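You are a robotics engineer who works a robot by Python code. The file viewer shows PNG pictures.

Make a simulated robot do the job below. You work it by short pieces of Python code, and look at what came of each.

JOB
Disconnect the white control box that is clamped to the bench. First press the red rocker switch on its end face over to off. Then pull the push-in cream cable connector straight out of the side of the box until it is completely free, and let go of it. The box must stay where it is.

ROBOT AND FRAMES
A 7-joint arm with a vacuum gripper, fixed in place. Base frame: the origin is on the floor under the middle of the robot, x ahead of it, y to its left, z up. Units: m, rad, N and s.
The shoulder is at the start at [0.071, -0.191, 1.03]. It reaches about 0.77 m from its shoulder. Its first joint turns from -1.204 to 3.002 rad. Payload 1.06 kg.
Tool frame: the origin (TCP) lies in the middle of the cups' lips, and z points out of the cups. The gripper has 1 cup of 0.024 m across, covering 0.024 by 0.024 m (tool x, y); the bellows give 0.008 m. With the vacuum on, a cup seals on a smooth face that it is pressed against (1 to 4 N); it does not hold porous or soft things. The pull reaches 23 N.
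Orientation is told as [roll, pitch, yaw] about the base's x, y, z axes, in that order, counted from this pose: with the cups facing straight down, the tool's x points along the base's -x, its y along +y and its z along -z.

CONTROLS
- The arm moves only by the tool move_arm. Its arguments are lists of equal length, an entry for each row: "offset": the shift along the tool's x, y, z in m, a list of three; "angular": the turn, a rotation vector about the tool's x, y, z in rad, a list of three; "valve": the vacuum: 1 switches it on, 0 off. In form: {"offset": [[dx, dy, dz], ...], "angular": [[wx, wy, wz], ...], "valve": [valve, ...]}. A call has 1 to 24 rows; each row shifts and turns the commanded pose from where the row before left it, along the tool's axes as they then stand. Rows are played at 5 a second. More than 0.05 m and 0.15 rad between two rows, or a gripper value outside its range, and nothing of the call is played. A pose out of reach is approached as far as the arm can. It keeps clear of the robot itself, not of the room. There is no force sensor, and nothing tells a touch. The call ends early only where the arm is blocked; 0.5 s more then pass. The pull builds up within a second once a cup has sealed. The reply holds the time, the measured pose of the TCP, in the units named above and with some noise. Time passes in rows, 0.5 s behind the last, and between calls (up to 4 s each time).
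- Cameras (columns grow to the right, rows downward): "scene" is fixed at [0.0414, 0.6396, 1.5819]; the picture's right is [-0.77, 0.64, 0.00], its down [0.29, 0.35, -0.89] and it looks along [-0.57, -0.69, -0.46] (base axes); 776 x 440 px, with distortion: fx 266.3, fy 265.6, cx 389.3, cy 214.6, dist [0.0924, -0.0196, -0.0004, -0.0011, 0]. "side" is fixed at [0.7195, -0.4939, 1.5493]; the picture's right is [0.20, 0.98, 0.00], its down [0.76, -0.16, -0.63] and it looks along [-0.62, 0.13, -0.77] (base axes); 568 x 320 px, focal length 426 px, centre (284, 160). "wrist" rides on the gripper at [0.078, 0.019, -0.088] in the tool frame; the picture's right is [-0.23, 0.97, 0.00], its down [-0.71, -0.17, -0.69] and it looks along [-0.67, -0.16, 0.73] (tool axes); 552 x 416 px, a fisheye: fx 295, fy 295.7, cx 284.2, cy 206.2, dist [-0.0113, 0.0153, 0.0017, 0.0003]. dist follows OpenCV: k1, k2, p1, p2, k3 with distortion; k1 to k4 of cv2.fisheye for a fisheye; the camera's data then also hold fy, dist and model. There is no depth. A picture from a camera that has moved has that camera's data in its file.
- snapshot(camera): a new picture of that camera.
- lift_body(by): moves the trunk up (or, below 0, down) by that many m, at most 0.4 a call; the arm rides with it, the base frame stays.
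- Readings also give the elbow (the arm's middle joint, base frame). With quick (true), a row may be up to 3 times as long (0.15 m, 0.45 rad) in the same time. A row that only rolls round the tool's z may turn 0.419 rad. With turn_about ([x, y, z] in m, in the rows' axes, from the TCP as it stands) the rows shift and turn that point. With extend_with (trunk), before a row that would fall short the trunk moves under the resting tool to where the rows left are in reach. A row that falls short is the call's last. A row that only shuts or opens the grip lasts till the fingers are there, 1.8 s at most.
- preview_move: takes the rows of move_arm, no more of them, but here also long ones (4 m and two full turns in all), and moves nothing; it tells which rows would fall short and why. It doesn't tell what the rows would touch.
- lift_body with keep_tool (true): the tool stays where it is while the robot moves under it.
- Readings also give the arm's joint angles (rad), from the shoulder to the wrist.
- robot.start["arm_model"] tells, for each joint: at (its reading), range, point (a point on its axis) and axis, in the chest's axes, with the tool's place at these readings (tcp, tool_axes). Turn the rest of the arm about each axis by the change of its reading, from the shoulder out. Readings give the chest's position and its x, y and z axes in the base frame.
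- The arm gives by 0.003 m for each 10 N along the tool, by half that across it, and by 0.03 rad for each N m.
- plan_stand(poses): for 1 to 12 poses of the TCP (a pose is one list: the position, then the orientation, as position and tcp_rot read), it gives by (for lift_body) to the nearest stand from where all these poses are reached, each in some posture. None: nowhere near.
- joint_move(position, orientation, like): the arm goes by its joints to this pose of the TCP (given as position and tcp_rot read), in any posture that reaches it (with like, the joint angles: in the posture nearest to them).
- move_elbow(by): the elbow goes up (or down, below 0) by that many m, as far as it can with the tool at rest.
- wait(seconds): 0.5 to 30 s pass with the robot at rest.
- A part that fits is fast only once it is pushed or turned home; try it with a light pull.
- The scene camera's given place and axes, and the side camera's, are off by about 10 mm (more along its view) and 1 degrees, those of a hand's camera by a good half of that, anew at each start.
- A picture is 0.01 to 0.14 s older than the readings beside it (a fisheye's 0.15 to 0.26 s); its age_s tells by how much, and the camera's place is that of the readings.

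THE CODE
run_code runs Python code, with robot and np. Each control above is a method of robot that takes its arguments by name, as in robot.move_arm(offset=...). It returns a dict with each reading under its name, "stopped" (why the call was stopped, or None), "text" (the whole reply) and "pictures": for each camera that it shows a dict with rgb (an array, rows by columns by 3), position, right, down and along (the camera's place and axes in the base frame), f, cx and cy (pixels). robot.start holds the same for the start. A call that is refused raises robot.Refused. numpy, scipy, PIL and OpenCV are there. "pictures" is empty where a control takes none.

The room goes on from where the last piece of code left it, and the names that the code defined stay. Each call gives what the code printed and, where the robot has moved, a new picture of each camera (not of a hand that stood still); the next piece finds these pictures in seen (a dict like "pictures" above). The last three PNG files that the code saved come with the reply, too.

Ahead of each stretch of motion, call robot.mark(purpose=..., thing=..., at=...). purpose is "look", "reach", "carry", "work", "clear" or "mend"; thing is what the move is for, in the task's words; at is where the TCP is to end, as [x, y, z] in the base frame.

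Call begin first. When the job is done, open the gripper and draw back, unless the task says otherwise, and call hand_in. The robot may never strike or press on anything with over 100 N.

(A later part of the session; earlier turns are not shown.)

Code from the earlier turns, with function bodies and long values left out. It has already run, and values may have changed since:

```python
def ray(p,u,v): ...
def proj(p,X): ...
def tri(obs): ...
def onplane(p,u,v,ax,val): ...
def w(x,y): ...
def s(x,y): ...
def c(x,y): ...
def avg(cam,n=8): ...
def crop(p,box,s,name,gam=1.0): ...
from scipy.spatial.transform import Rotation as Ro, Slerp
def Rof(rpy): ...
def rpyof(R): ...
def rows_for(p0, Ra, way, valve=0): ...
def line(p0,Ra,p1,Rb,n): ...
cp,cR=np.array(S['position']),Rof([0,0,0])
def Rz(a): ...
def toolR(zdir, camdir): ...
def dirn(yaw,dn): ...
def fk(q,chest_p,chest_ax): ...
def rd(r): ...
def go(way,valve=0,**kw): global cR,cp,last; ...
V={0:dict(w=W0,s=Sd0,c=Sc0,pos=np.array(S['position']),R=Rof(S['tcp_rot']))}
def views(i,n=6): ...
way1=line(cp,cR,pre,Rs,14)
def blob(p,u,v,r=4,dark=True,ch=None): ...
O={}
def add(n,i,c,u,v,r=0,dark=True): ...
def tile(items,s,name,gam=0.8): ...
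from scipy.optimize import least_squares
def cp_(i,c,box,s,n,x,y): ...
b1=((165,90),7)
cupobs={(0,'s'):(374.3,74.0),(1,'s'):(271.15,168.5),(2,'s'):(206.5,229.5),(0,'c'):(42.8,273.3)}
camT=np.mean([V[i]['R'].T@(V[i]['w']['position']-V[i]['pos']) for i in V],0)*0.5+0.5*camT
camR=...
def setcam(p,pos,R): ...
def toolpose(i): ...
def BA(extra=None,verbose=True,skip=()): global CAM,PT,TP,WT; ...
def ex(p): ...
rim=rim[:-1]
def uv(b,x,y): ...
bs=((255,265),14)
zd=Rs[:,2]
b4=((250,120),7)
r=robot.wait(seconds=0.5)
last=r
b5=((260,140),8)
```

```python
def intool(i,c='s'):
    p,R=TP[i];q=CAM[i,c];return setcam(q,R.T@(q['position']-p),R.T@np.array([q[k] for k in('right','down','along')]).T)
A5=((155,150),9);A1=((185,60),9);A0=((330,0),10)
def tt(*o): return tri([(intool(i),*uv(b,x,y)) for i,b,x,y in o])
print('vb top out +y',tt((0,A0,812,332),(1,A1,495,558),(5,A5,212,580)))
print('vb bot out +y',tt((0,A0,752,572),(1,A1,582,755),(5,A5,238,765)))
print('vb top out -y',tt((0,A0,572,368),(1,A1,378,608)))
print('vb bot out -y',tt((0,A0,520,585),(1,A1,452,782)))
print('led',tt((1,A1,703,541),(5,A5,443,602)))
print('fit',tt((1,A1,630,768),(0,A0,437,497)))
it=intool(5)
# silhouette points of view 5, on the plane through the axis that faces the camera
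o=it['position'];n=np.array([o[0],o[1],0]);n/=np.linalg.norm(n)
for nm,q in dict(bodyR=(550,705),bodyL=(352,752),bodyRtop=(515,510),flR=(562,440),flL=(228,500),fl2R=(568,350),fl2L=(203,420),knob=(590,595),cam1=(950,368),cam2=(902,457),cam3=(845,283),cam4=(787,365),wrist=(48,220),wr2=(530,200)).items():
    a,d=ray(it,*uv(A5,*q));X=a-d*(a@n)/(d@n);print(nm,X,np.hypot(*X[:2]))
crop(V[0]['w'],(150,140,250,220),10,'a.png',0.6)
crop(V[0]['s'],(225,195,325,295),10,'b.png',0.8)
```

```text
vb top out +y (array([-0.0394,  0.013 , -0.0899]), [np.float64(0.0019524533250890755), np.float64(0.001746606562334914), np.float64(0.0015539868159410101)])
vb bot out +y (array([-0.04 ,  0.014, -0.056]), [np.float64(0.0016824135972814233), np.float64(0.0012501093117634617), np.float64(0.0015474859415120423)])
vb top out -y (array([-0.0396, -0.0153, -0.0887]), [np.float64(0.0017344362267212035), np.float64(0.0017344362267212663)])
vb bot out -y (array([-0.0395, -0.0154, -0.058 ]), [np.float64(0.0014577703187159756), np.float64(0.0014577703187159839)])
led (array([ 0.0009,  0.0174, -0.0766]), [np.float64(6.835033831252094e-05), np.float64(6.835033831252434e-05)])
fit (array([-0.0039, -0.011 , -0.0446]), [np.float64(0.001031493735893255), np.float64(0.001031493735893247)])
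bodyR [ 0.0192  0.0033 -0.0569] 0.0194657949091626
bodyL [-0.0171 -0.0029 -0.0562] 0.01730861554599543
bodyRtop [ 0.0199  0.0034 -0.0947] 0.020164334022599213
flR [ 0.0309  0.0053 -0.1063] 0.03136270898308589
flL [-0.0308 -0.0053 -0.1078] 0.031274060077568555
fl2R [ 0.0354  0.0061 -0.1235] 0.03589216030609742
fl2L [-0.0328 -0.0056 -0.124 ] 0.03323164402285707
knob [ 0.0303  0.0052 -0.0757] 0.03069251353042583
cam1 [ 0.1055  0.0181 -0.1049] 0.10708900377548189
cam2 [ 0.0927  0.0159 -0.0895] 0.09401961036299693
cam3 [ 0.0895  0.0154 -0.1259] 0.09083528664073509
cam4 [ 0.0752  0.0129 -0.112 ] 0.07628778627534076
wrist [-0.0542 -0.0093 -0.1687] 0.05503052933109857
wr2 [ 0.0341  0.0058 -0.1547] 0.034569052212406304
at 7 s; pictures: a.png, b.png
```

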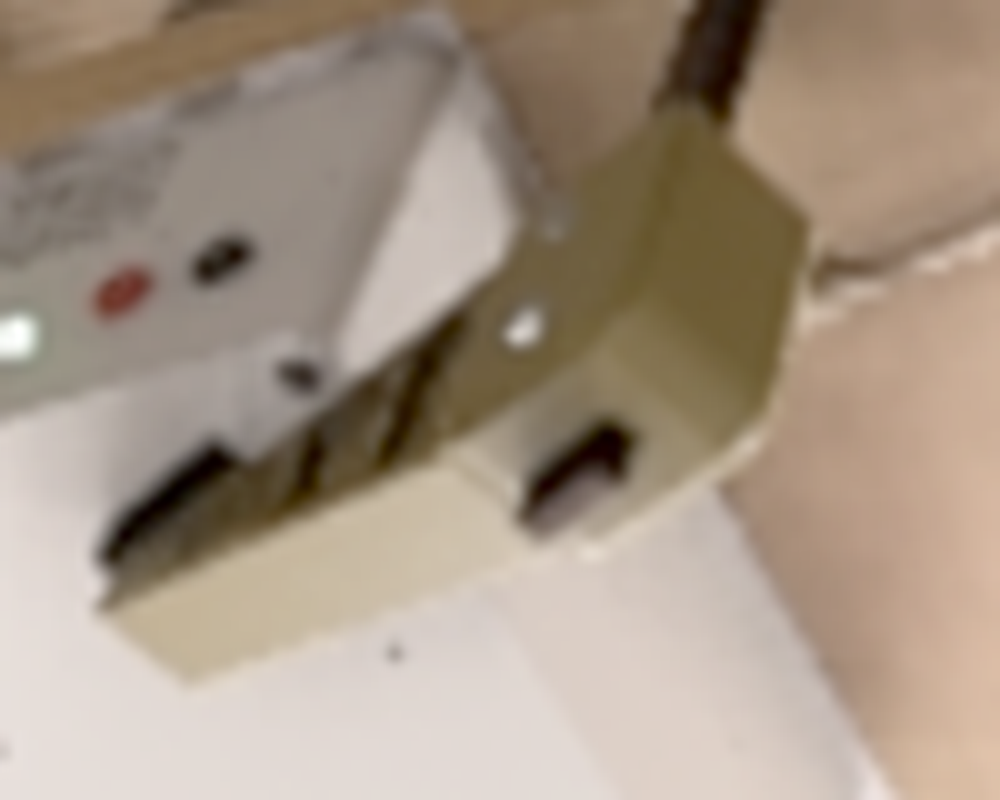

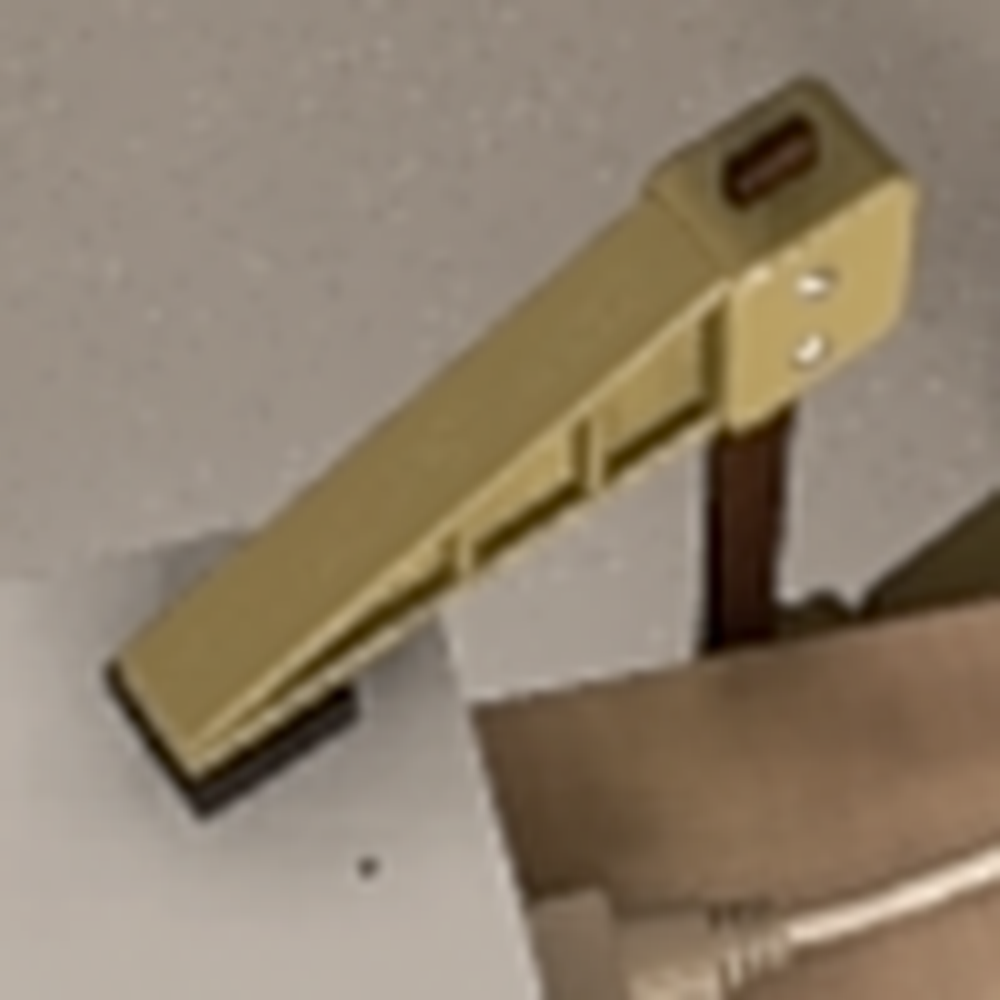

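```python
Bw=((150,140),10);Bs=((225,195),10)
CL={}
for nm,a,b in [('tip-',(100,608),(125,665)),('tip+',(188,688),(195,755)),('neck-',(440,462),(650,200)),('neck+',(530,560),(730,275)),('end+',(762,420),(910,180)),('end-',(630,325),(808,78))]:
    CL[nm]=tri([(CAM[0,'w'],*uv(Bw,*a)),(CAM[0,'s'],*uv(Bs,*b))]);print(nm,CL[nm])
print('pad',onplane(CAM[0,'s'],*uv(Bs,205,820),2,0.936),onplane(CAM[0,'s'],*uv(Bs,360,715),2,0.936))
# obstacle point clouds
def seg(a,b,n): return [np.array(a)+(np.array(b)-np.array(a))*t for t in np.linspace(0,1,n)]
obs=[]
for s1,s2 in(('tip+','neck+'),('neck+','end+'),('tip-','neck-'),('neck-','end-'),('end-','end+')):
    for p_ in seg(CL[s1][0],CL[s2][0],30):
        for z in np.linspace(0.945,p_[2],8): obs.append([p_[0],p_[1],z])
clampP=np.array(obs)
ex_=np.array([np.cos(np.radians(3)),np.sin(np.radians(3)),0]);ey_=np.array([-ex_[1],ex_[0],0]);ez=np.array([0,0,1.])
wall0=np.array([0.4207,-0.4530,0.936])
boxP=np.array([wall0+ex_*a-ey_*b-ez*c_ for a in np.arange(-0.02,0.16,0.002) for b,c_ in [(x,0) for x in np.arange(0,0.12,0.003)]+[(0,x) for x in np.arange(0,0.08,0.003)]])
def sd_cyl(q,r,z0,z1):
    a=np.hypot(q[:,0],q[:,1])-r;b=np.maximum(z0-q[:,2],q[:,2]-z1)
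    return np.minimum(np.maximum(a,b),0)+np.hypot(np.maximum(a,0),np.maximum(b,0))
def sd_box(q,lo,hi):
    d=np.maximum(np.array(lo)-q,q-np.array(hi));return np.minimum(d.max(1),0)+np.linalg.norm(np.maximum(d,0),axis=1)
def clear(p,R,Pts):
    q=(Pts-p)@R
    return dict(cup=sd_cyl(q,.012,-.003,0).min(),stem=sd_cyl(q,.009,-.056,0).min(),body=sd_cyl(q,.019,-.1,-.056).min(),valve=sd_box(q,[-.04,-.015,-.09],[0,.015,-.056]).min(),
      hose=min(sd_box(q,[-.009,-.03,-.085],[.004,0,-.055]).min(),sd_box(q,[-.009,-.019,-.06],[.004,0,-.041]).min()),knob=sd_box(q,[0,-.006,-.082],[.031,.006,-.07]).min(),flange=sd_cyl(q,.035,-.2,-.1).min(),
      cam=(np.linalg.norm(q-np.array([.092,.016,-.107]),axis=1)-.022).min())
tgt=np.array([0.4555,-0.4385,0.877])
for tilt in(0,6,10):
  for az in (90,60,45,30,0,-30,-60,180):
    zdir=-ez*np.cos(np.radians(tilt))-ey_*np.sin(np.radians(tilt))
    R=toolR(zdir,[np.cos(np.radians(az)),np.sin(np.radians(az)),0])
    f=lambda d:' '.join(f'{k}:{v*1000:.0f}' for k,v in d.items() if v<0.012)
    print(tilt,az,'| box',f(clear(tgt+0.004*zdir,R,boxP)),'| clamp',f(clear(tgt+0.004*zdir,R,clampP)))
```

```text
tip- (array([ 0.4278, -0.5011,  0.9528]), [np.float64(0.0003613139120579497), np.float64(0.0003613139120578811)])
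tip+ (array([ 0.4445, -0.4933,  0.9542]), [np.float64(0.0007255825505784268), np.float64(0.0007255825505782331)])
neck- (array([ 0.3877, -0.4135,  0.9922]), [np.float64(0.0009379712164988152), np.float64(0.0009379712164986158)])
neck+ (array([ 0.4033, -0.4061,  0.9943]), [np.float64(0.0022545979498201207), np.float64(0.0022545979498199624)])
end+ (array([ 0.3915, -0.3738,  0.9908]), [np.float64(0.0007104147904825148), np.float64(0.000710414790482569)])
end- (array([ 0.373 , -0.3841,  0.9935]), [np.float64(0.0005654824250810559), np.float64(0.000565482425081102)])
pad [ 0.4472 -0.4927  0.936 ] [ 0.4353 -0.4671  0.936 ]
0 90 | box cup:1 stem:4 body:-6 valve:-7 hose:-1 | clamp valve:11 hose:2 flange:-1
0 60 | box cup:1 stem:4 body:-6 valve:-7 hose:4 | clamp valve:-2 hose:5 flange:-1
0 45 | box cup:1 stem:4 body:-6 valve:-7 hose:5 knob:12 | clamp valve:-6 hose:9 flange:-1
0 30 | box cup:1 stem:4 body:-6 valve:-7 hose:7 knob:11 | clamp valve:-7 flange:-1
0 0 | box cup:1 stem:4 body:-6 valve:-7 hose:11 knob:10 | clamp valve:-7 flange:-1
0 -30 | box cup:1 stem:4 body:-6 valve:-1 hose:11 knob:7 | clamp valve:-4 flange:-1
0 -60 | box cup:1 stem:4 body:-6 valve:3 hose:10 knob:7 | clamp valve:7 flange:-1
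0 180 | box cup:1 stem:4 body:-6 valve:-2 hose:-6 knob:7 | clamp knob:2 flange:-1
6 90 | box cup:0 stem:3 body:-1 valve:-5 hose:4 | clamp hose:5 flange:2
6 60 | box cup:0 stem:3 body:-1 valve:-5 hose:8 | clamp valve:-1 hose:8 flange:2
6 45 | box cup:0 stem:3 body:-1 valve:-5 hose:9 | clamp valve:-4 flange:2
6 30 | box cup:0 stem:3 body:-1 valve:-5 hose:11 | clamp valve:-5 flange:2
6 0 | box cup:0 stem:3 body:-1 valve:-3 | clamp valve:-5 flange:2
6 -30 | box cup:0 stem:3 body:-1 valve:4 knob:9 | clamp valve:-2 flange:2
6 -60 | box cup:0 stem:3 body:-1 valve:8 knob:9 | clamp valve:9 flange:2
6 180 | box cup:0 stem:3 body:-1 valve:3 hose:-6 knob:11 | clamp knob:5 flange:2 cam:10
10 90 | box cup:0 stem:3 body:3 valve:-4 hose:7 | clamp hose:7 flange:5
10 60 | box cup:0 stem:3 body:3 valve:-4 hose:11 | clamp valve:0 hose:10 flange:5
10 45 | box cup:0 stem:3 body:3 valve:-4 hose:12 | clamp valve:-2 flange:5
10 30 | box cup:0 stem:3 body:3 valve:-4 | clamp valve:-3 flange:5
10 0 | box cup:0 stem:3 body:3 valve:0 | clamp valve:-3 flange:5
10 -30 | box cup:0 stem:3 body:3 valve:8 | clamp valve:-1 flange:5
10 -60 | box cup:0 stem:3 body:3 valve:12 knob:10 | clamp valve:11 flange:5
10 180 | box cup:0 stem:3 body:3 valve:7 hose:-5 | clamp knob:6 flange:5 cam:8
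at 7 s; pictures: none, as the robot has not moved
```

```python
def att(ty,tx,az):
    zdir=-ez-ey_*np.tan(np.radians(ty))-ex_*np.tan(np.radians(tx));zdir/=np.linalg.norm(zdir)
    return toolR(zdir,[np.cos(np.radians(az)),np.sin(np.radians(az)),0])
f=lambda d:' '.join(f'{k}:{v*1000:.0f}' for k,v in d.items() if v<0.012)
for ty,tx in((8,0),(8,4),(10,4),(12,4),(10,7)):
  for az in (-10,-20,-30,-40,-50):
    R=att(ty,tx,az);zdir=R[:,2];p=tgt+0.004*zdir
    cam=p+R@WT['position']
    print(ty,tx,az,'| box',f(clear(p,R,boxP)),'| clamp',f(clear(p,R,clampP)),'| cam off wall %.0f'%((cam-wall0)@ey_*1000),'z %.3f'%cam[2])
```

```text
8 0 -10 | box cup:0 stem:3 body:1 valve:5 | clamp valve:-4 flange:4 | cam off wall 12 z 0.969
8 0 -20 | box cup:0 stem:3 body:1 valve:5 | clamp valve:-3 flange:4 | cam off wall -2 z 0.971
8 0 -30 | box cup:0 stem:3 body:1 valve:6 knob:11 | clamp valve:-2 flange:4 | cam off wall -15 z 0.973
8 0 -40 | box cup:0 stem:3 body:1 valve:7 knob:9 | clamp valve:1 flange:4 | cam off wall -27 z 0.975
8 0 -50 | box cup:0 stem:3 body:1 valve:8 knob:9 | clamp valve:5 flange:4 | cam off wall -37 z 0.976
8 4 -10 | box cup:0 stem:3 body:1 valve:5 | clamp valve:-1 flange:10 | cam off wall 12 z 0.963
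8 4 -20 | box cup:0 stem:3 body:1 valve:5 | clamp valve:-0 flange:10 | cam off wall -2 z 0.966
8 4 -30 | box cup:0 stem:3 body:1 valve:6 knob:9 | clamp valve:1 flange:10 | cam off wall -15 z 0.968
8 4 -40 | box cup:0 stem:3 body:1 valve:7 knob:8 | clamp valve:5 flange:10 | cam off wall -27 z 0.970
8 4 -50 | box cup:0 stem:3 body:1 valve:8 knob:8 | clamp valve:9 flange:10 | cam off wall -38 z 0.972
10 4 -10 | box cup:0 stem:3 body:3 valve:7 | clamp valve:0 flange:11 | cam off wall 15 z 0.963
10 4 -20 | box cup:0 stem:3 body:3 valve:7 | clamp valve:1 flange:11 | cam off wall 1 z 0.966
10 4 -30 | box cup:0 stem:3 body:3 valve:8 knob:11 | clamp valve:2 flange:11 | cam off wall -12 z 0.969
10 4 -40 | box cup:0 stem:3 body:3 valve:9 knob:9 | clamp valve:5 flange:11 | cam off wall -24 z 0.971
10 4 -50 | box cup:0 stem:3 body:3 valve:10 knob:8 | clamp valve:10 flange:11 | cam off wall -34 z 0.974
12 4 -10 | box cup:0 stem:3 body:5 valve:9 | clamp valve:0 | cam off wall 18 z 0.963
12 4 -20 | box cup:0 stem:3 body:5 valve:9 | clamp valve:1 | cam off wall 4 z 0.966
12 4 -30 | box cup:0 stem:3 body:5 valve:10 | clamp valve:3 | cam off wall -9 z 0.970
12 4 -40 | box cup:0 stem:3 body:5 valve:11 knob:10 | clamp valve:6 | cam off wall -20 z 0.973
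12 4 -50 | box cup:0 stem:3 body:5 knob:9 | clamp valve:11 | cam off wall -30 z 0.976
10 7 -10 | box cup:0 stem:3 body:3 valve:7 | clamp valve:2 | cam off wall 14 z 0.959
10 7 -20 | box cup:0 stem:3 body:3 valve:7 | clamp valve:3 | cam off wall 0 z 0.962
10 7 -30 | box cup:0 stem:3 body:3 valve:8 knob:10 | clamp valve:5 | cam off wall -13 z 0.965
10 7 -40 | box cup:0 stem:3 body:3 valve:9 knob:7 | clamp valve:9 | cam off wall -24 z 0.968
10 7 -50 | box cup:0 stem:3 body:3 valve:10 knob:7 | clamp  | cam off wall -35 z 0.971
at 7 s; pictures: none, as the robot has not moved
```

```python
from scipy.interpolate import PchipInterpolator, CubicSpline
faceP=np.array([np.array([0.4035,-0.512,0.936])+ey_*b-ez*c_ for b in np.arange(-0.06,0.06,0.003) for c_ in np.arange(0,0.08,0.003)])
ALL=np.vstack([boxP,clampP,faceP])
Rv=att(10,4,-5)
look=np.array([0.461,-0.424,0.935])
keys=np.array([cp,cp-0.018*zd+[0,0,0.004],[0.375,-0.540,0.955],[0.405,-0.520,1.000],[0.455,-0.470,1.012],[0.464,-0.428,0.985],look])
tk=np.array([0,2,5,8,12,16,19.])
cs=PchipInterpolator(tk,keys);N=19
ang=np.linalg.norm(Ro.from_matrix(cR.T@Rv).as_rotvec());print(ang)
sl=Slerp([0,1],Ro.from_matrix([cR,Rv]))
fr=np.r_[0,0.02,np.linspace(0.02,1,18)[1:]]
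way2=[(cs(i+1),sl(fr[i]).as_matrix()) for i in range(N)]
prev=cR;pp=cp
for p,R in way2:
    d=clear(p,R,ALL);k=min(d,key=d.get)
    print(p,'%.3f %.3f'%(np.linalg.norm(p-pp),np.linalg.norm(Ro.from_matrix(prev.T@R).as_rotvec())),k,'%.0f'%(d[k]*1000),p+R@WT['position']);prev=R;pp=p
Rg=att(10,4,-35)
print(robot.preview_move(**rows_for(cp,cR,way2+line(look,Rv,tgt,Rg,4)+[(tgt+0.05*ey_,Rg)]))['text'])
```

```text
1.9439584726027932
[ 0.3873 -0.5443  0.8999] 0.011 0.000 cup 14 [ 0.2918 -0.4648  0.9284]
[ 0.3808 -0.5445  0.9067] 0.009 0.039 cup 20 [ 0.2883 -0.4626  0.9381]
[ 0.3778 -0.5438  0.9191] 0.013 0.112 cup 22 [ 0.2947 -0.4557  0.9587]
[ 0.3758 -0.5422  0.9372] 0.018 0.112 cup 26 [ 0.3029 -0.4492  0.9849]
[ 0.375 -0.54   0.955] 0.018 0.112 cup 33 [ 0.3132 -0.4433  1.0104]
[ 0.3803 -0.5356  0.9724] 0.019 0.112 cup 39 [ 0.3301 -0.4366  1.0351]
[ 0.3923 -0.5285  0.9895] 0.022 0.112 cup 47 [ 0.3543 -0.4286  1.059 ]
[ 0.405 -0.52   1.   ] 0.019 0.112 cup 45 [ 0.3795 -0.4206  1.0757]
[ 0.4183 -0.5095  1.0048] 0.018 0.112 cup 41 [ 0.4054 -0.4121  1.0859]
[ 0.4336 -0.4964  1.0086] 0.020 0.112 cup 41 [ 0.4334 -0.4023  1.0945]
[ 0.4471 -0.4826  1.0111] 0.019 0.112 cup 39 [ 0.4595 -0.3931  1.101 ]
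[ 0.455 -0.47   1.012] 0.015 0.112 cup 40 [ 0.4796 -0.3864  1.105 ]
[ 0.4586 -0.4574  1.0096] 0.013 0.112 cup 39 [ 0.4949 -0.3809  1.1048]
[ 0.4614 -0.4444  1.0034] 0.015 0.112 cup 37 [ 0.509  -0.3761  1.0999]
[ 0.4633 -0.4337  0.9947] 0.014 0.112 cup 35 [ 0.5213 -0.3746  1.0916]
[ 0.464 -0.428  0.985] 0.011 0.112 cup 35 [ 0.5316 -0.379   1.0813]
[ 0.4638 -0.4259  0.9723] 0.013 0.112 valve 31 [ 0.54   -0.3878  1.0671]
[ 0.4628 -0.4245  0.9551] 0.017 0.112 valve 22 [ 0.5465 -0.3979  1.0475]
[ 0.461 -0.424  0.935] 0.020 0.112 cup 15 [ 0.551  -0.4094  1.0241]
every row is in reach
at 7 s; pictures: scene, wrist, side
```

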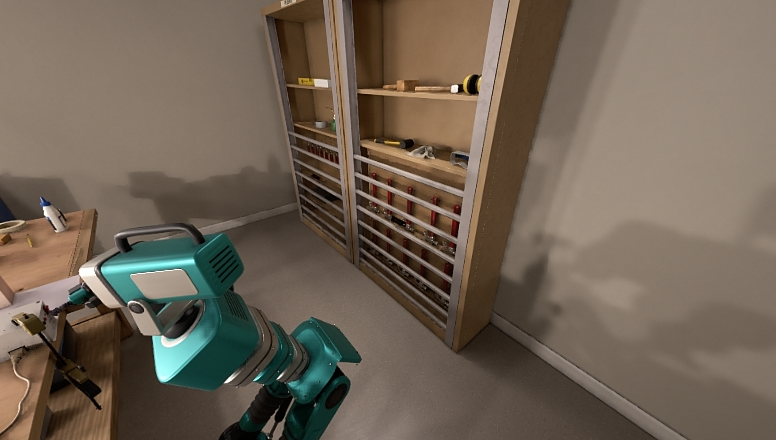

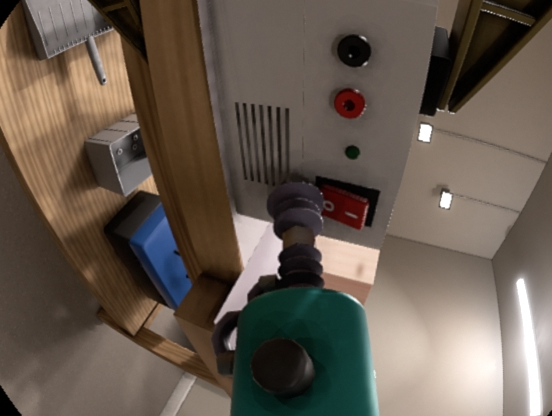

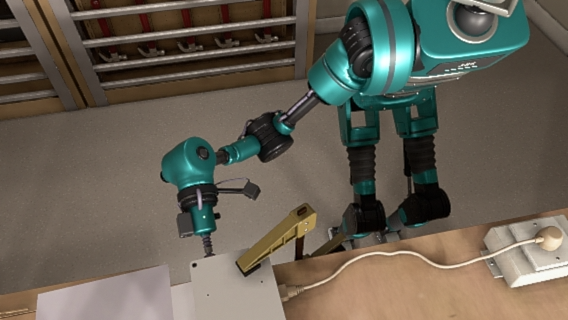

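```python
robot.mark(purpose='reach',thing='cream cable connector',at=way2[15][0].tolist())
go(way2[:16]+[way2[15]])
v=views(6)
crop(v['w'],(0,0,552,416),2,'a.png',0.8)
print(fk(last['joint angles'],last['chest position'],last['chest axes'])[2])
```

```text
time_s: 10.5
position: [0.4646, -0.4274, 0.9862]
tcp_rot: [0.34, 0.019, -2.735]
joint angles: [0.098, 2.11, 0.449, 1.478, -1.41, 1.452, -0.239]
elbow: [0.1662, -0.4449, 1.1661]
joints allow a turn about the tool's z of: [3.316, -2.793]
trunk travel left (down, up): [-0.325, 0.167]
chest position: [0.0542, -0.0001, 1.0402]
chest axes: [[0.8532, 0.0, -0.5216], [0.0, 1.0, -0.0001], [0.5216, 0.0001, 0.8532]]
cmd [ 0.464 -0.428  0.985] err [0.0006 0.0006 0.0012] [0.0002 0.0003 0.0024]
[[ 0.0713 -0.1245  1.0298]
 [ 0.0713 -0.1915  1.0298]
 [ 0.0915 -0.2691  1.0716]
 [ 0.1667 -0.4439  1.1676]
 [ 0.2586 -0.4563  1.1798]
 [ 0.4377 -0.3737  1.1582]
 [ 0.4459 -0.3901  1.1064]]
at 10 s; pictures: scene, wrist, side, a.png
```

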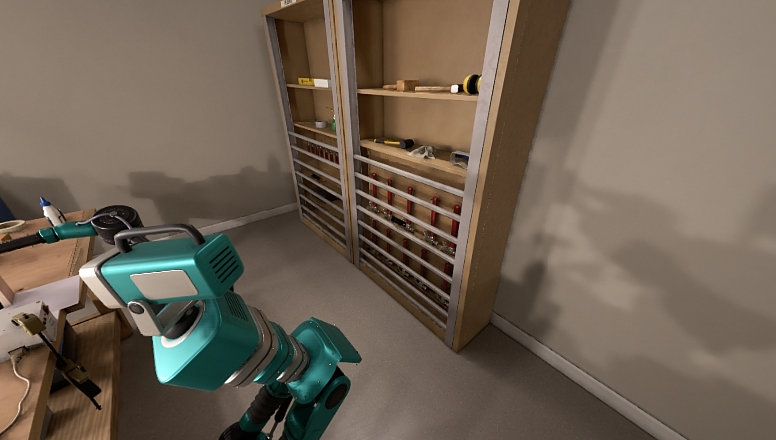

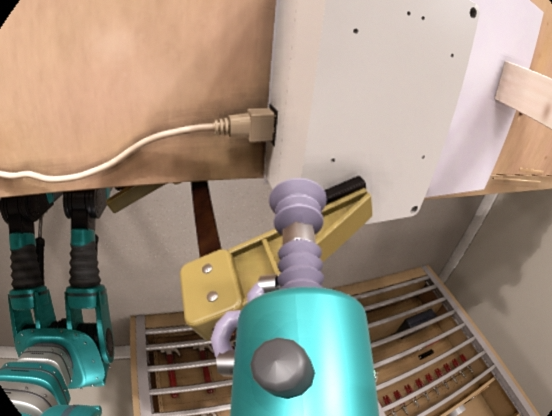

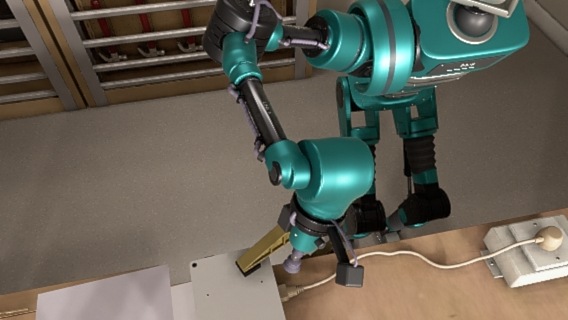

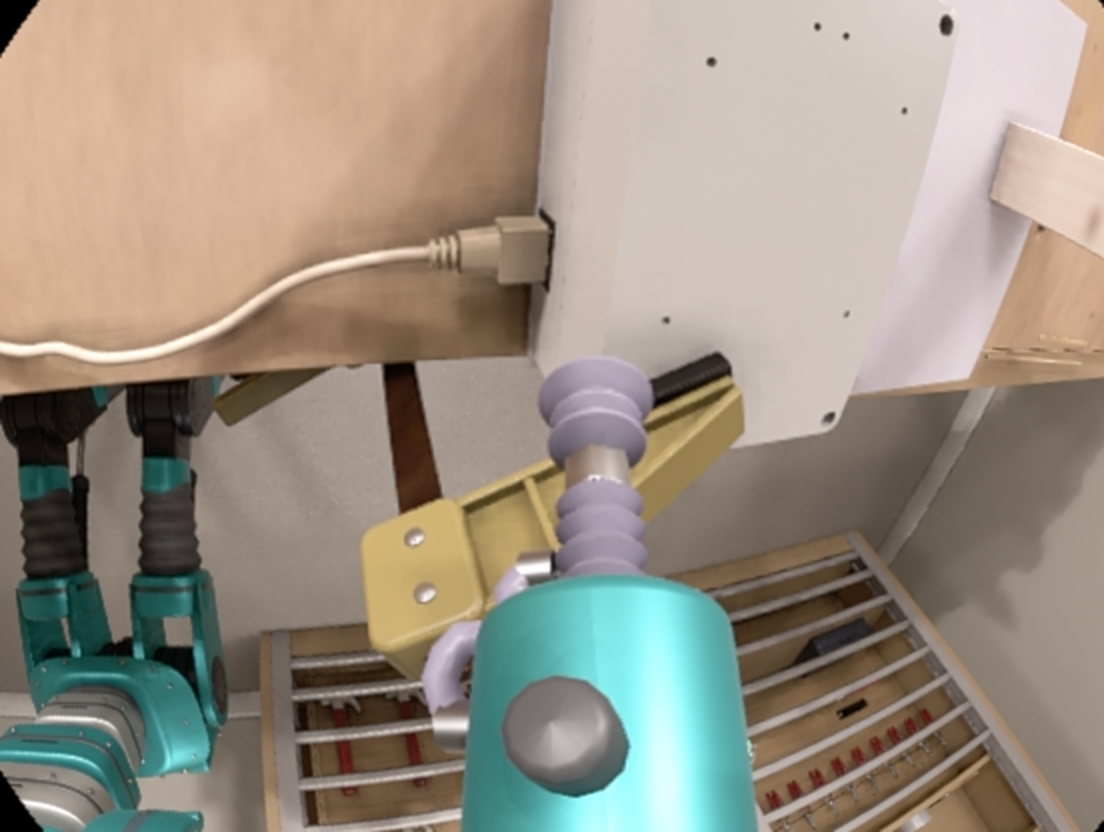

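```python
crop(v['w'],(205,95,290,155),13,'a.png',1.2)
add('s1',6,'w',413.7,208.5,5);add('d1',6,'w',423,156.7,3);add('d2',6,'w',332.6,159.6,3)
add('s4',6,'w',473,11.5,7);add('s4',0,'w',178.1,257.1,3)
add('d3',6,'w',451.8,55,3);add('d3',0,'w',173.5,244.7,2)
add('rv1',6,'w',206.7,268.3);add('rv2',6,'w',212,296.2);cp_(0,'s',*Bs,'rv1',808,349);cp_(0,'s',*Bs,'rv2',815,285)
import inspect
def BA(extra=None,verbose=True,skip=()):
    global CAM,PT,WT,TP
    names=[n for n in O if len(O[n])>1 and n not in skip];ids=sorted(V)
    X0=[tri([(V[i][c],*uv) for (i,c),uv in O[n].items()])[0] for n in names]
    tp={i:toolpose(i) for i in ids};NB=20
    def unpack(x):
        cams={};T={}
        mt=camT+x[0:3];mR=camR@Ro.from_rotvec(x[3:6]).as_matrix()
        fixed={}
        for c,o in(('s',6),('c',12)):
            p=V[0][c];R=Ro.from_matrix(np.array([p[k] for k in('right','down','along')]).T).as_matrix()
            fixed[c]=setcam(p,p['position']+x[o:o+3],R@Ro.from_rotvec(x[o+3:o+6]).as_matrix())
        for j,i in enumerate(ids):
            o=NB+6*j;p=tp[i][0]+x[o:o+3];R=Ro.from_rotvec(x[o+3:o+6]).as_matrix()@tp[i][1];T[i]=(p,R)
            if i in LAG:
                p=p-x[19]*LAG[i][0];R=Ro.from_rotvec(-x[19]*LAG[i][1]).as_matrix()@R
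            cams[i,'w']=setcam(V[i]['w'],p+R@mt,R@mR)
            for c in 'sc': cams[i,c]=dict(fixed[c],rgb=V[i][c]['rgb'])
        return cams,T,setcam(V[0]['w'],mt,mR),dict(zip(names,x[NB+6*len(ids):].reshape(-1,3)))
    def res(x,show=False):
        cams,T,wt,pts=unpack(x);r=[x[0:3]/0.004,x[3:6]/0.01,x[6:9]/0.01,x[9:12]/0.017,x[12:15]/0.012,x[15:18]/0.017,[x[18]/0.0003,(x[19]-.1)/0.2]]
        for j,i in enumerate(ids): o=NB+6*j;k=2 if i in LAG else 1;r+=[x[o:o+3]/0.0005/k,x[o+3:o+6]/0.001/k]
        for n in names:
            for k,uv in O[n].items():
                e=proj(cams[k],pts[n])[0]-uv;r.append(e/(1.5 if n.startswith('bar') or n.endswith('_') else 0.5))
                if show and np.abs(e).max()>0.8: print(n,k,e)
        for k,uv in cupobs.items():
            e=proj(cams[k],T[k[0]][0])[0]-uv;r.append(e/0.6)
            if show: print('cup',k,e)
        e=np.array([np.hypot(*onplane(wt,u,v,2,0)[:2])-0.012-x[18] for u,v in rim]);r.append(e/0.0003)
        if extra: r.append(extra(pts))
        return np.concatenate(r)
    sol=least_squares(res,np.r_[np.zeros(NB+6*len(ids)),np.ravel(X0)],loss='soft_l1',x_scale=0.01)
    CAM,TP,WT,PT=unpack(sol.x)
    if verbose:
        res(sol.x,True);print(sol.cost,sol.x[:NB])
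        cov=np.linalg.inv(sol.jac.T@sol.jac);sd=np.sqrt(np.diag(cov))[NB+6*len(ids):].reshape(-1,3)
        for n,s_ in zip(names,sd): print(n,PT[n],s_)
st=(way1[1][0]-way1[0][0],Ro.from_matrix(way1[1][1]@way1[0][1].T).as_rotvec())
LAG={1:st,2:st,3:(0.005*zd,np.zeros(3)),4:(0.002*zd,np.zeros(3))}
BA(ex)
```

```text
s1 (6, 'w') [-0.8248 -0.0929]
bzBL (1, 'w') [-0.1351 -0.8135]
bzTR (2, 'w') [-0.844  -0.2138]
bar (0, 'w') [0.0507 1.2816]
bar (0, 's') [ 0.3833 -1.0874]
bar (1, 'w') [-0.9308 -0.5398]
bar (0, 'c') [-1.1457 -1.1763]
cup (0, 's') [-0.0449 -0.1485]
cup (1, 's') [0.9301 0.2153]
cup (2, 's') [-0.3106  0.1172]
cup (0, 'c') [0.1288 0.1008]
22.117152174433556 [ 0.0062 -0.0035 -0.0065 -0.0004 -0.0025 -0.0124 -0.0024  0.0044 -0.0053
 -0.0084  0.0001 -0.001  -0.0099 -0.0077 -0.0041  0.0029  0.0081  0.0021
  0.0002  0.1659]
s1 [ 0.4141 -0.5673  0.9378] [0.0009 0.0008 0.0008]
s2 [ 0.4076 -0.4616  0.9377] [0.0009 0.0008 0.0009]
s3 [ 0.5731 -0.4524  0.9377] [0.0019 0.0013 0.001 ]
led [ 0.4024 -0.5186  0.9164] [0.001  0.0006 0.0006]
blk [ 0.4004 -0.4799  0.9131] [0.001  0.0006 0.0006]
red [ 0.4016 -0.499   0.9133] [0.0011 0.0006 0.0006]
d1 [ 0.4644 -0.5514  0.9374] [0.0008 0.0008 0.0009]
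O [ 0.3977 -0.5449  0.9126] [0.0012 0.0009 0.0006]
I [ 0.4002 -0.545   0.923 ] [0.0012 0.0009 0.0007]
bzBL [ 0.4041 -0.5341  0.9026] [0.0012 0.0008 0.0006]
bzTL [ 0.4037 -0.5338  0.9301] [0.0011 0.0008 0.0006]
bzTR [ 0.4054 -0.5554  0.9303] [0.001  0.0008 0.0006]
d2 [ 0.4599 -0.4712  0.9375] [0.0006 0.0006 0.0009]
bar [ 0.3896 -0.3951  1.0025] [0.002  0.0012 0.0016]
s4 [ 0.5804 -0.5574  0.9365] [0.0012 0.002  0.0018]
d3 [ 0.5442 -0.5465  0.9372] [0.0009 0.0016 0.0015]
rv1 [ 0.4012 -0.3912  0.9608] [0.0022 0.0006 0.0022]
rv2 [ 0.4027 -0.3912  0.9831] [0.0018 0.0006 0.0017]
at 10 s; pictures: a.png
```

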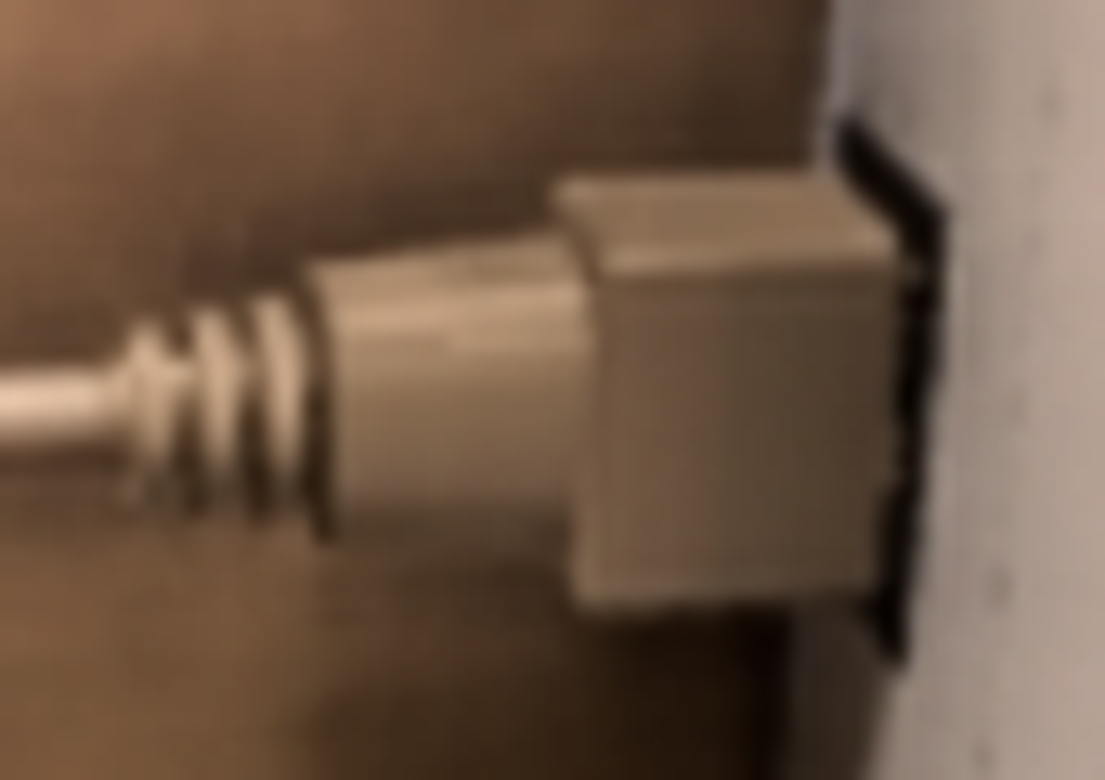

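```python
B6=((205,95),13)
PL={}
for nm,a,b,c_ in [('out -x',(578,605),(676,160),(425,262)),('out +x',(598,268),(765,180),(462,445)),('in -x',(875,592),(617,262),None),('in +x',(898,258),(712,278),None),('taper+x',(335,335),(790,72),(584,372)),('taper-x',(335,505),(752,68),(572,292)),('bez+x',(948,205),(733,297),None),('cable',(120,405),None,(685,330))]:
    o=[(CAM[6,'w'],*uv(B6,*a))]
    if b: o.append((CAM[1,'w'],*uv(b1,*b)))
    if c_: o.append((CAM[0,'s'],*uv(bs,*c_)))
    X,e=tri(o);PL[nm]=X;print(nm,X,np.round(e,4))
print('low +x out',onplane(CAM[6,'w'],*uv(B6,555,182),0,PL['out +x'][0]))
print('edge',[onplane(CAM[0,'s'],*o[1:],2,0.9375) for o in (s(497,380),s(580,695))])
print('edge w',[onplane(CAM[6,'w'],*q,2,0.9375) for q in ((322,5),(313,95),(303,170))])
print('foot w',[onplane(CAM[6,'w'],*q,2,0.857) for q in ((275.5,5),(269,95),(264,170))])
crop(V[1]['w'],(238,92,288,138),20,'a.png',1.0)
```

```text
out -x [ 0.4457 -0.4327  0.8776] [0.0005 0.0009 0.0004]
out +x [ 0.467  -0.4318  0.8766] [0.0009 0.0003 0.0009]
in -x [ 0.4465 -0.4511  0.8778] [0.0007 0.0007]
in +x [ 0.4679 -0.4491  0.878 ] [0.0004 0.0004]
taper+x [ 0.4611 -0.4162  0.874 ] [0.0009 0.0014 0.0005]
taper-x [ 0.4516 -0.4167  0.8755] [0.0009 0.0003 0.0007]
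bez+x [ 0.472  -0.4505  0.8805] [0.0001 0.0001]
cable [ 0.4587 -0.4044  0.8766] [0.0008 0.0008]
low +x out [ 0.467  -0.4318  0.8623]
edge [array([ 0.4217, -0.4527,  0.9375]), array([ 0.5211, -0.447 ,  0.9375])]
edge w [array([ 0.5487, -0.4446,  0.9375]), array([ 0.4996, -0.4491,  0.9375]), array([ 0.4526, -0.4522,  0.9375])]
foot w [array([ 0.5501, -0.4441,  0.857 ]), array([ 0.4776, -0.4496,  0.857 ]), array([ 0.4081, -0.4542,  0.857 ])]
at 10 s; pictures: a.png
```

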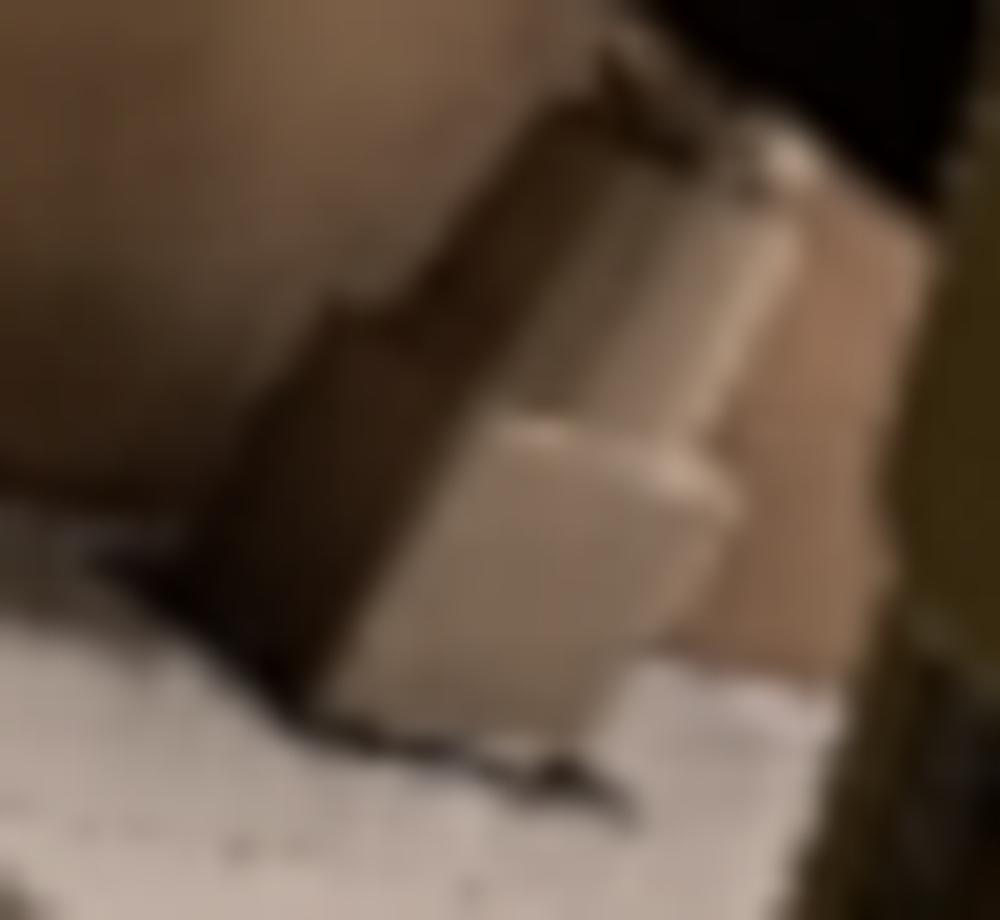

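```python
ya=np.radians(3.8);ex_=np.array([np.cos(ya),np.sin(ya),0]);ey_=np.array([-ex_[1],ex_[0],0])
wall0=np.array([0.4568,-0.4512,0.9375])
boxP=np.array([wall0+ex_*a-ey_*b-ez*c_ for a in np.arange(-0.055,0.125,0.002) for b,c_ in [(x,0) for x in np.arange(0,0.12,0.003)]+[(0,x) for x in np.arange(0,0.08,0.002)]])
Rg=att(10.5,5.5,-22);zg=Rg[:,2]
seat=np.array([0.4568,-0.4512,0.8775])+0.0133*ey_+0.0007*ex_
print(seat)
for d_ in(0,0.004,0.008): print(f(clear(seat+d_*zg,Rg,boxP)),'|',f(clear(seat+d_*zg,Rg,clampP)))
above=seat-0.016*zg
k=PchipInterpolator([0,3,6,7],[cp,seat-0.062*zg+[0.001,0.001,0],seat-0.022*zg,above])
sl=Slerp([0,1],Ro.from_matrix([cR,Rg]));print(np.linalg.norm(Ro.from_matrix(cR.T@Rg).as_rotvec()))
way3=[(k(i+1),sl(min(1,(i+1)/5)).as_matrix()) for i in range(7)]
for p,R in way3: print(p,f(clear(p,R,boxP)),'|',f(clear(p,R,clampP)))
print(robot.preview_move(**rows_for(cp,cR,way3))['text'])
```

```text
[ 0.4566 -0.4379  0.8775]
cup:2 stem:4 body:5 valve:9 | valve:3
cup:1 stem:4 body:4 valve:8 | valve:3
cup:0 stem:3 body:3 valve:8 | valve:3
0.5794144289423341
[ 0.4638 -0.4261  0.9685]  | 
[ 0.4633 -0.4254  0.9529]  | 
[ 0.4627 -0.4253  0.9382]  | 
[ 0.4614 -0.4271  0.9234]  | valve:9
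[ 0.4597 -0.4309  0.9094] cup:8 stem:11 | valve:8
[ 0.4584 -0.4338  0.899 ] cup:5 stem:8 | valve:6
[ 0.4579 -0.4349  0.8932] cup:4 stem:7 | valve:5
every row is in reach
at 10 s; pictures: scene, wrist, side
```

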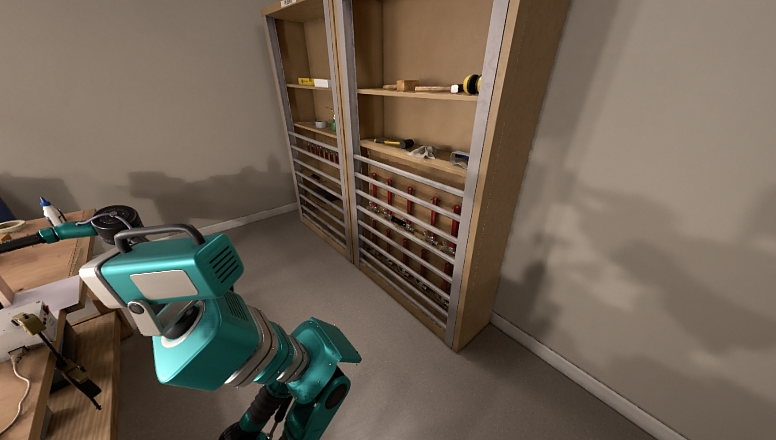

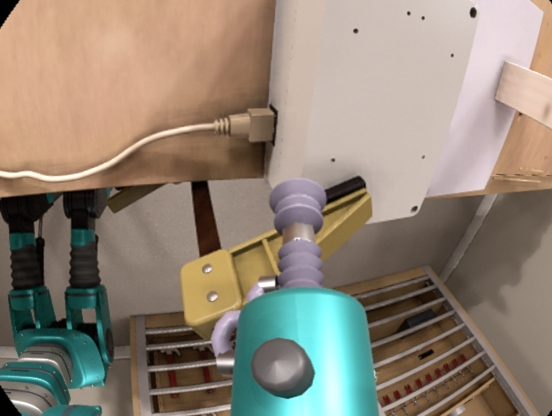

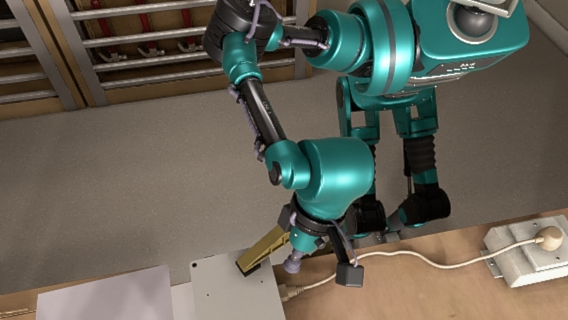

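```python
robot.mark(purpose='reach',thing='cream cable connector',at=above.tolist())
go(way3+[way3[-1]])
v=views(7)
crop(v['w'],(200,110,380,260),6,'a.png',0.9)
crop(v['s'],(230,170,390,320),6,'b.png',0.7)
crop(v['c'],(0,260,90,390),8,'c.png',0.7)
```

```text
time_s: 12.2
position: [0.4585, -0.4337, 0.8932]
tcp_rot: [0.198, -0.057, 2.991]
joint angles: [-0.166, 2.143, 0.393, 1.349, -1.239, 1.395, 0.206]
elbow: [0.2043, -0.4413, 1.1447]
joints allow a turn about the tool's z of: [2.967, -3.142]
trunk travel left (down, up): [-0.325, 0.167]
chest position: [0.0541, -0.0002, 1.0402]
chest axes: [[0.8533, 0.0, -0.5215], [0.0, 1.0, 0.0], [0.5215, 0.0, 0.8533]]
cmd [ 0.4579 -0.4349  0.8932] err [0.0006 0.0012 0.    ] [0.0012 0.0028 0.0004]
at 12 s; pictures: scene, wrist, side, a.png, b.png, c.png
```

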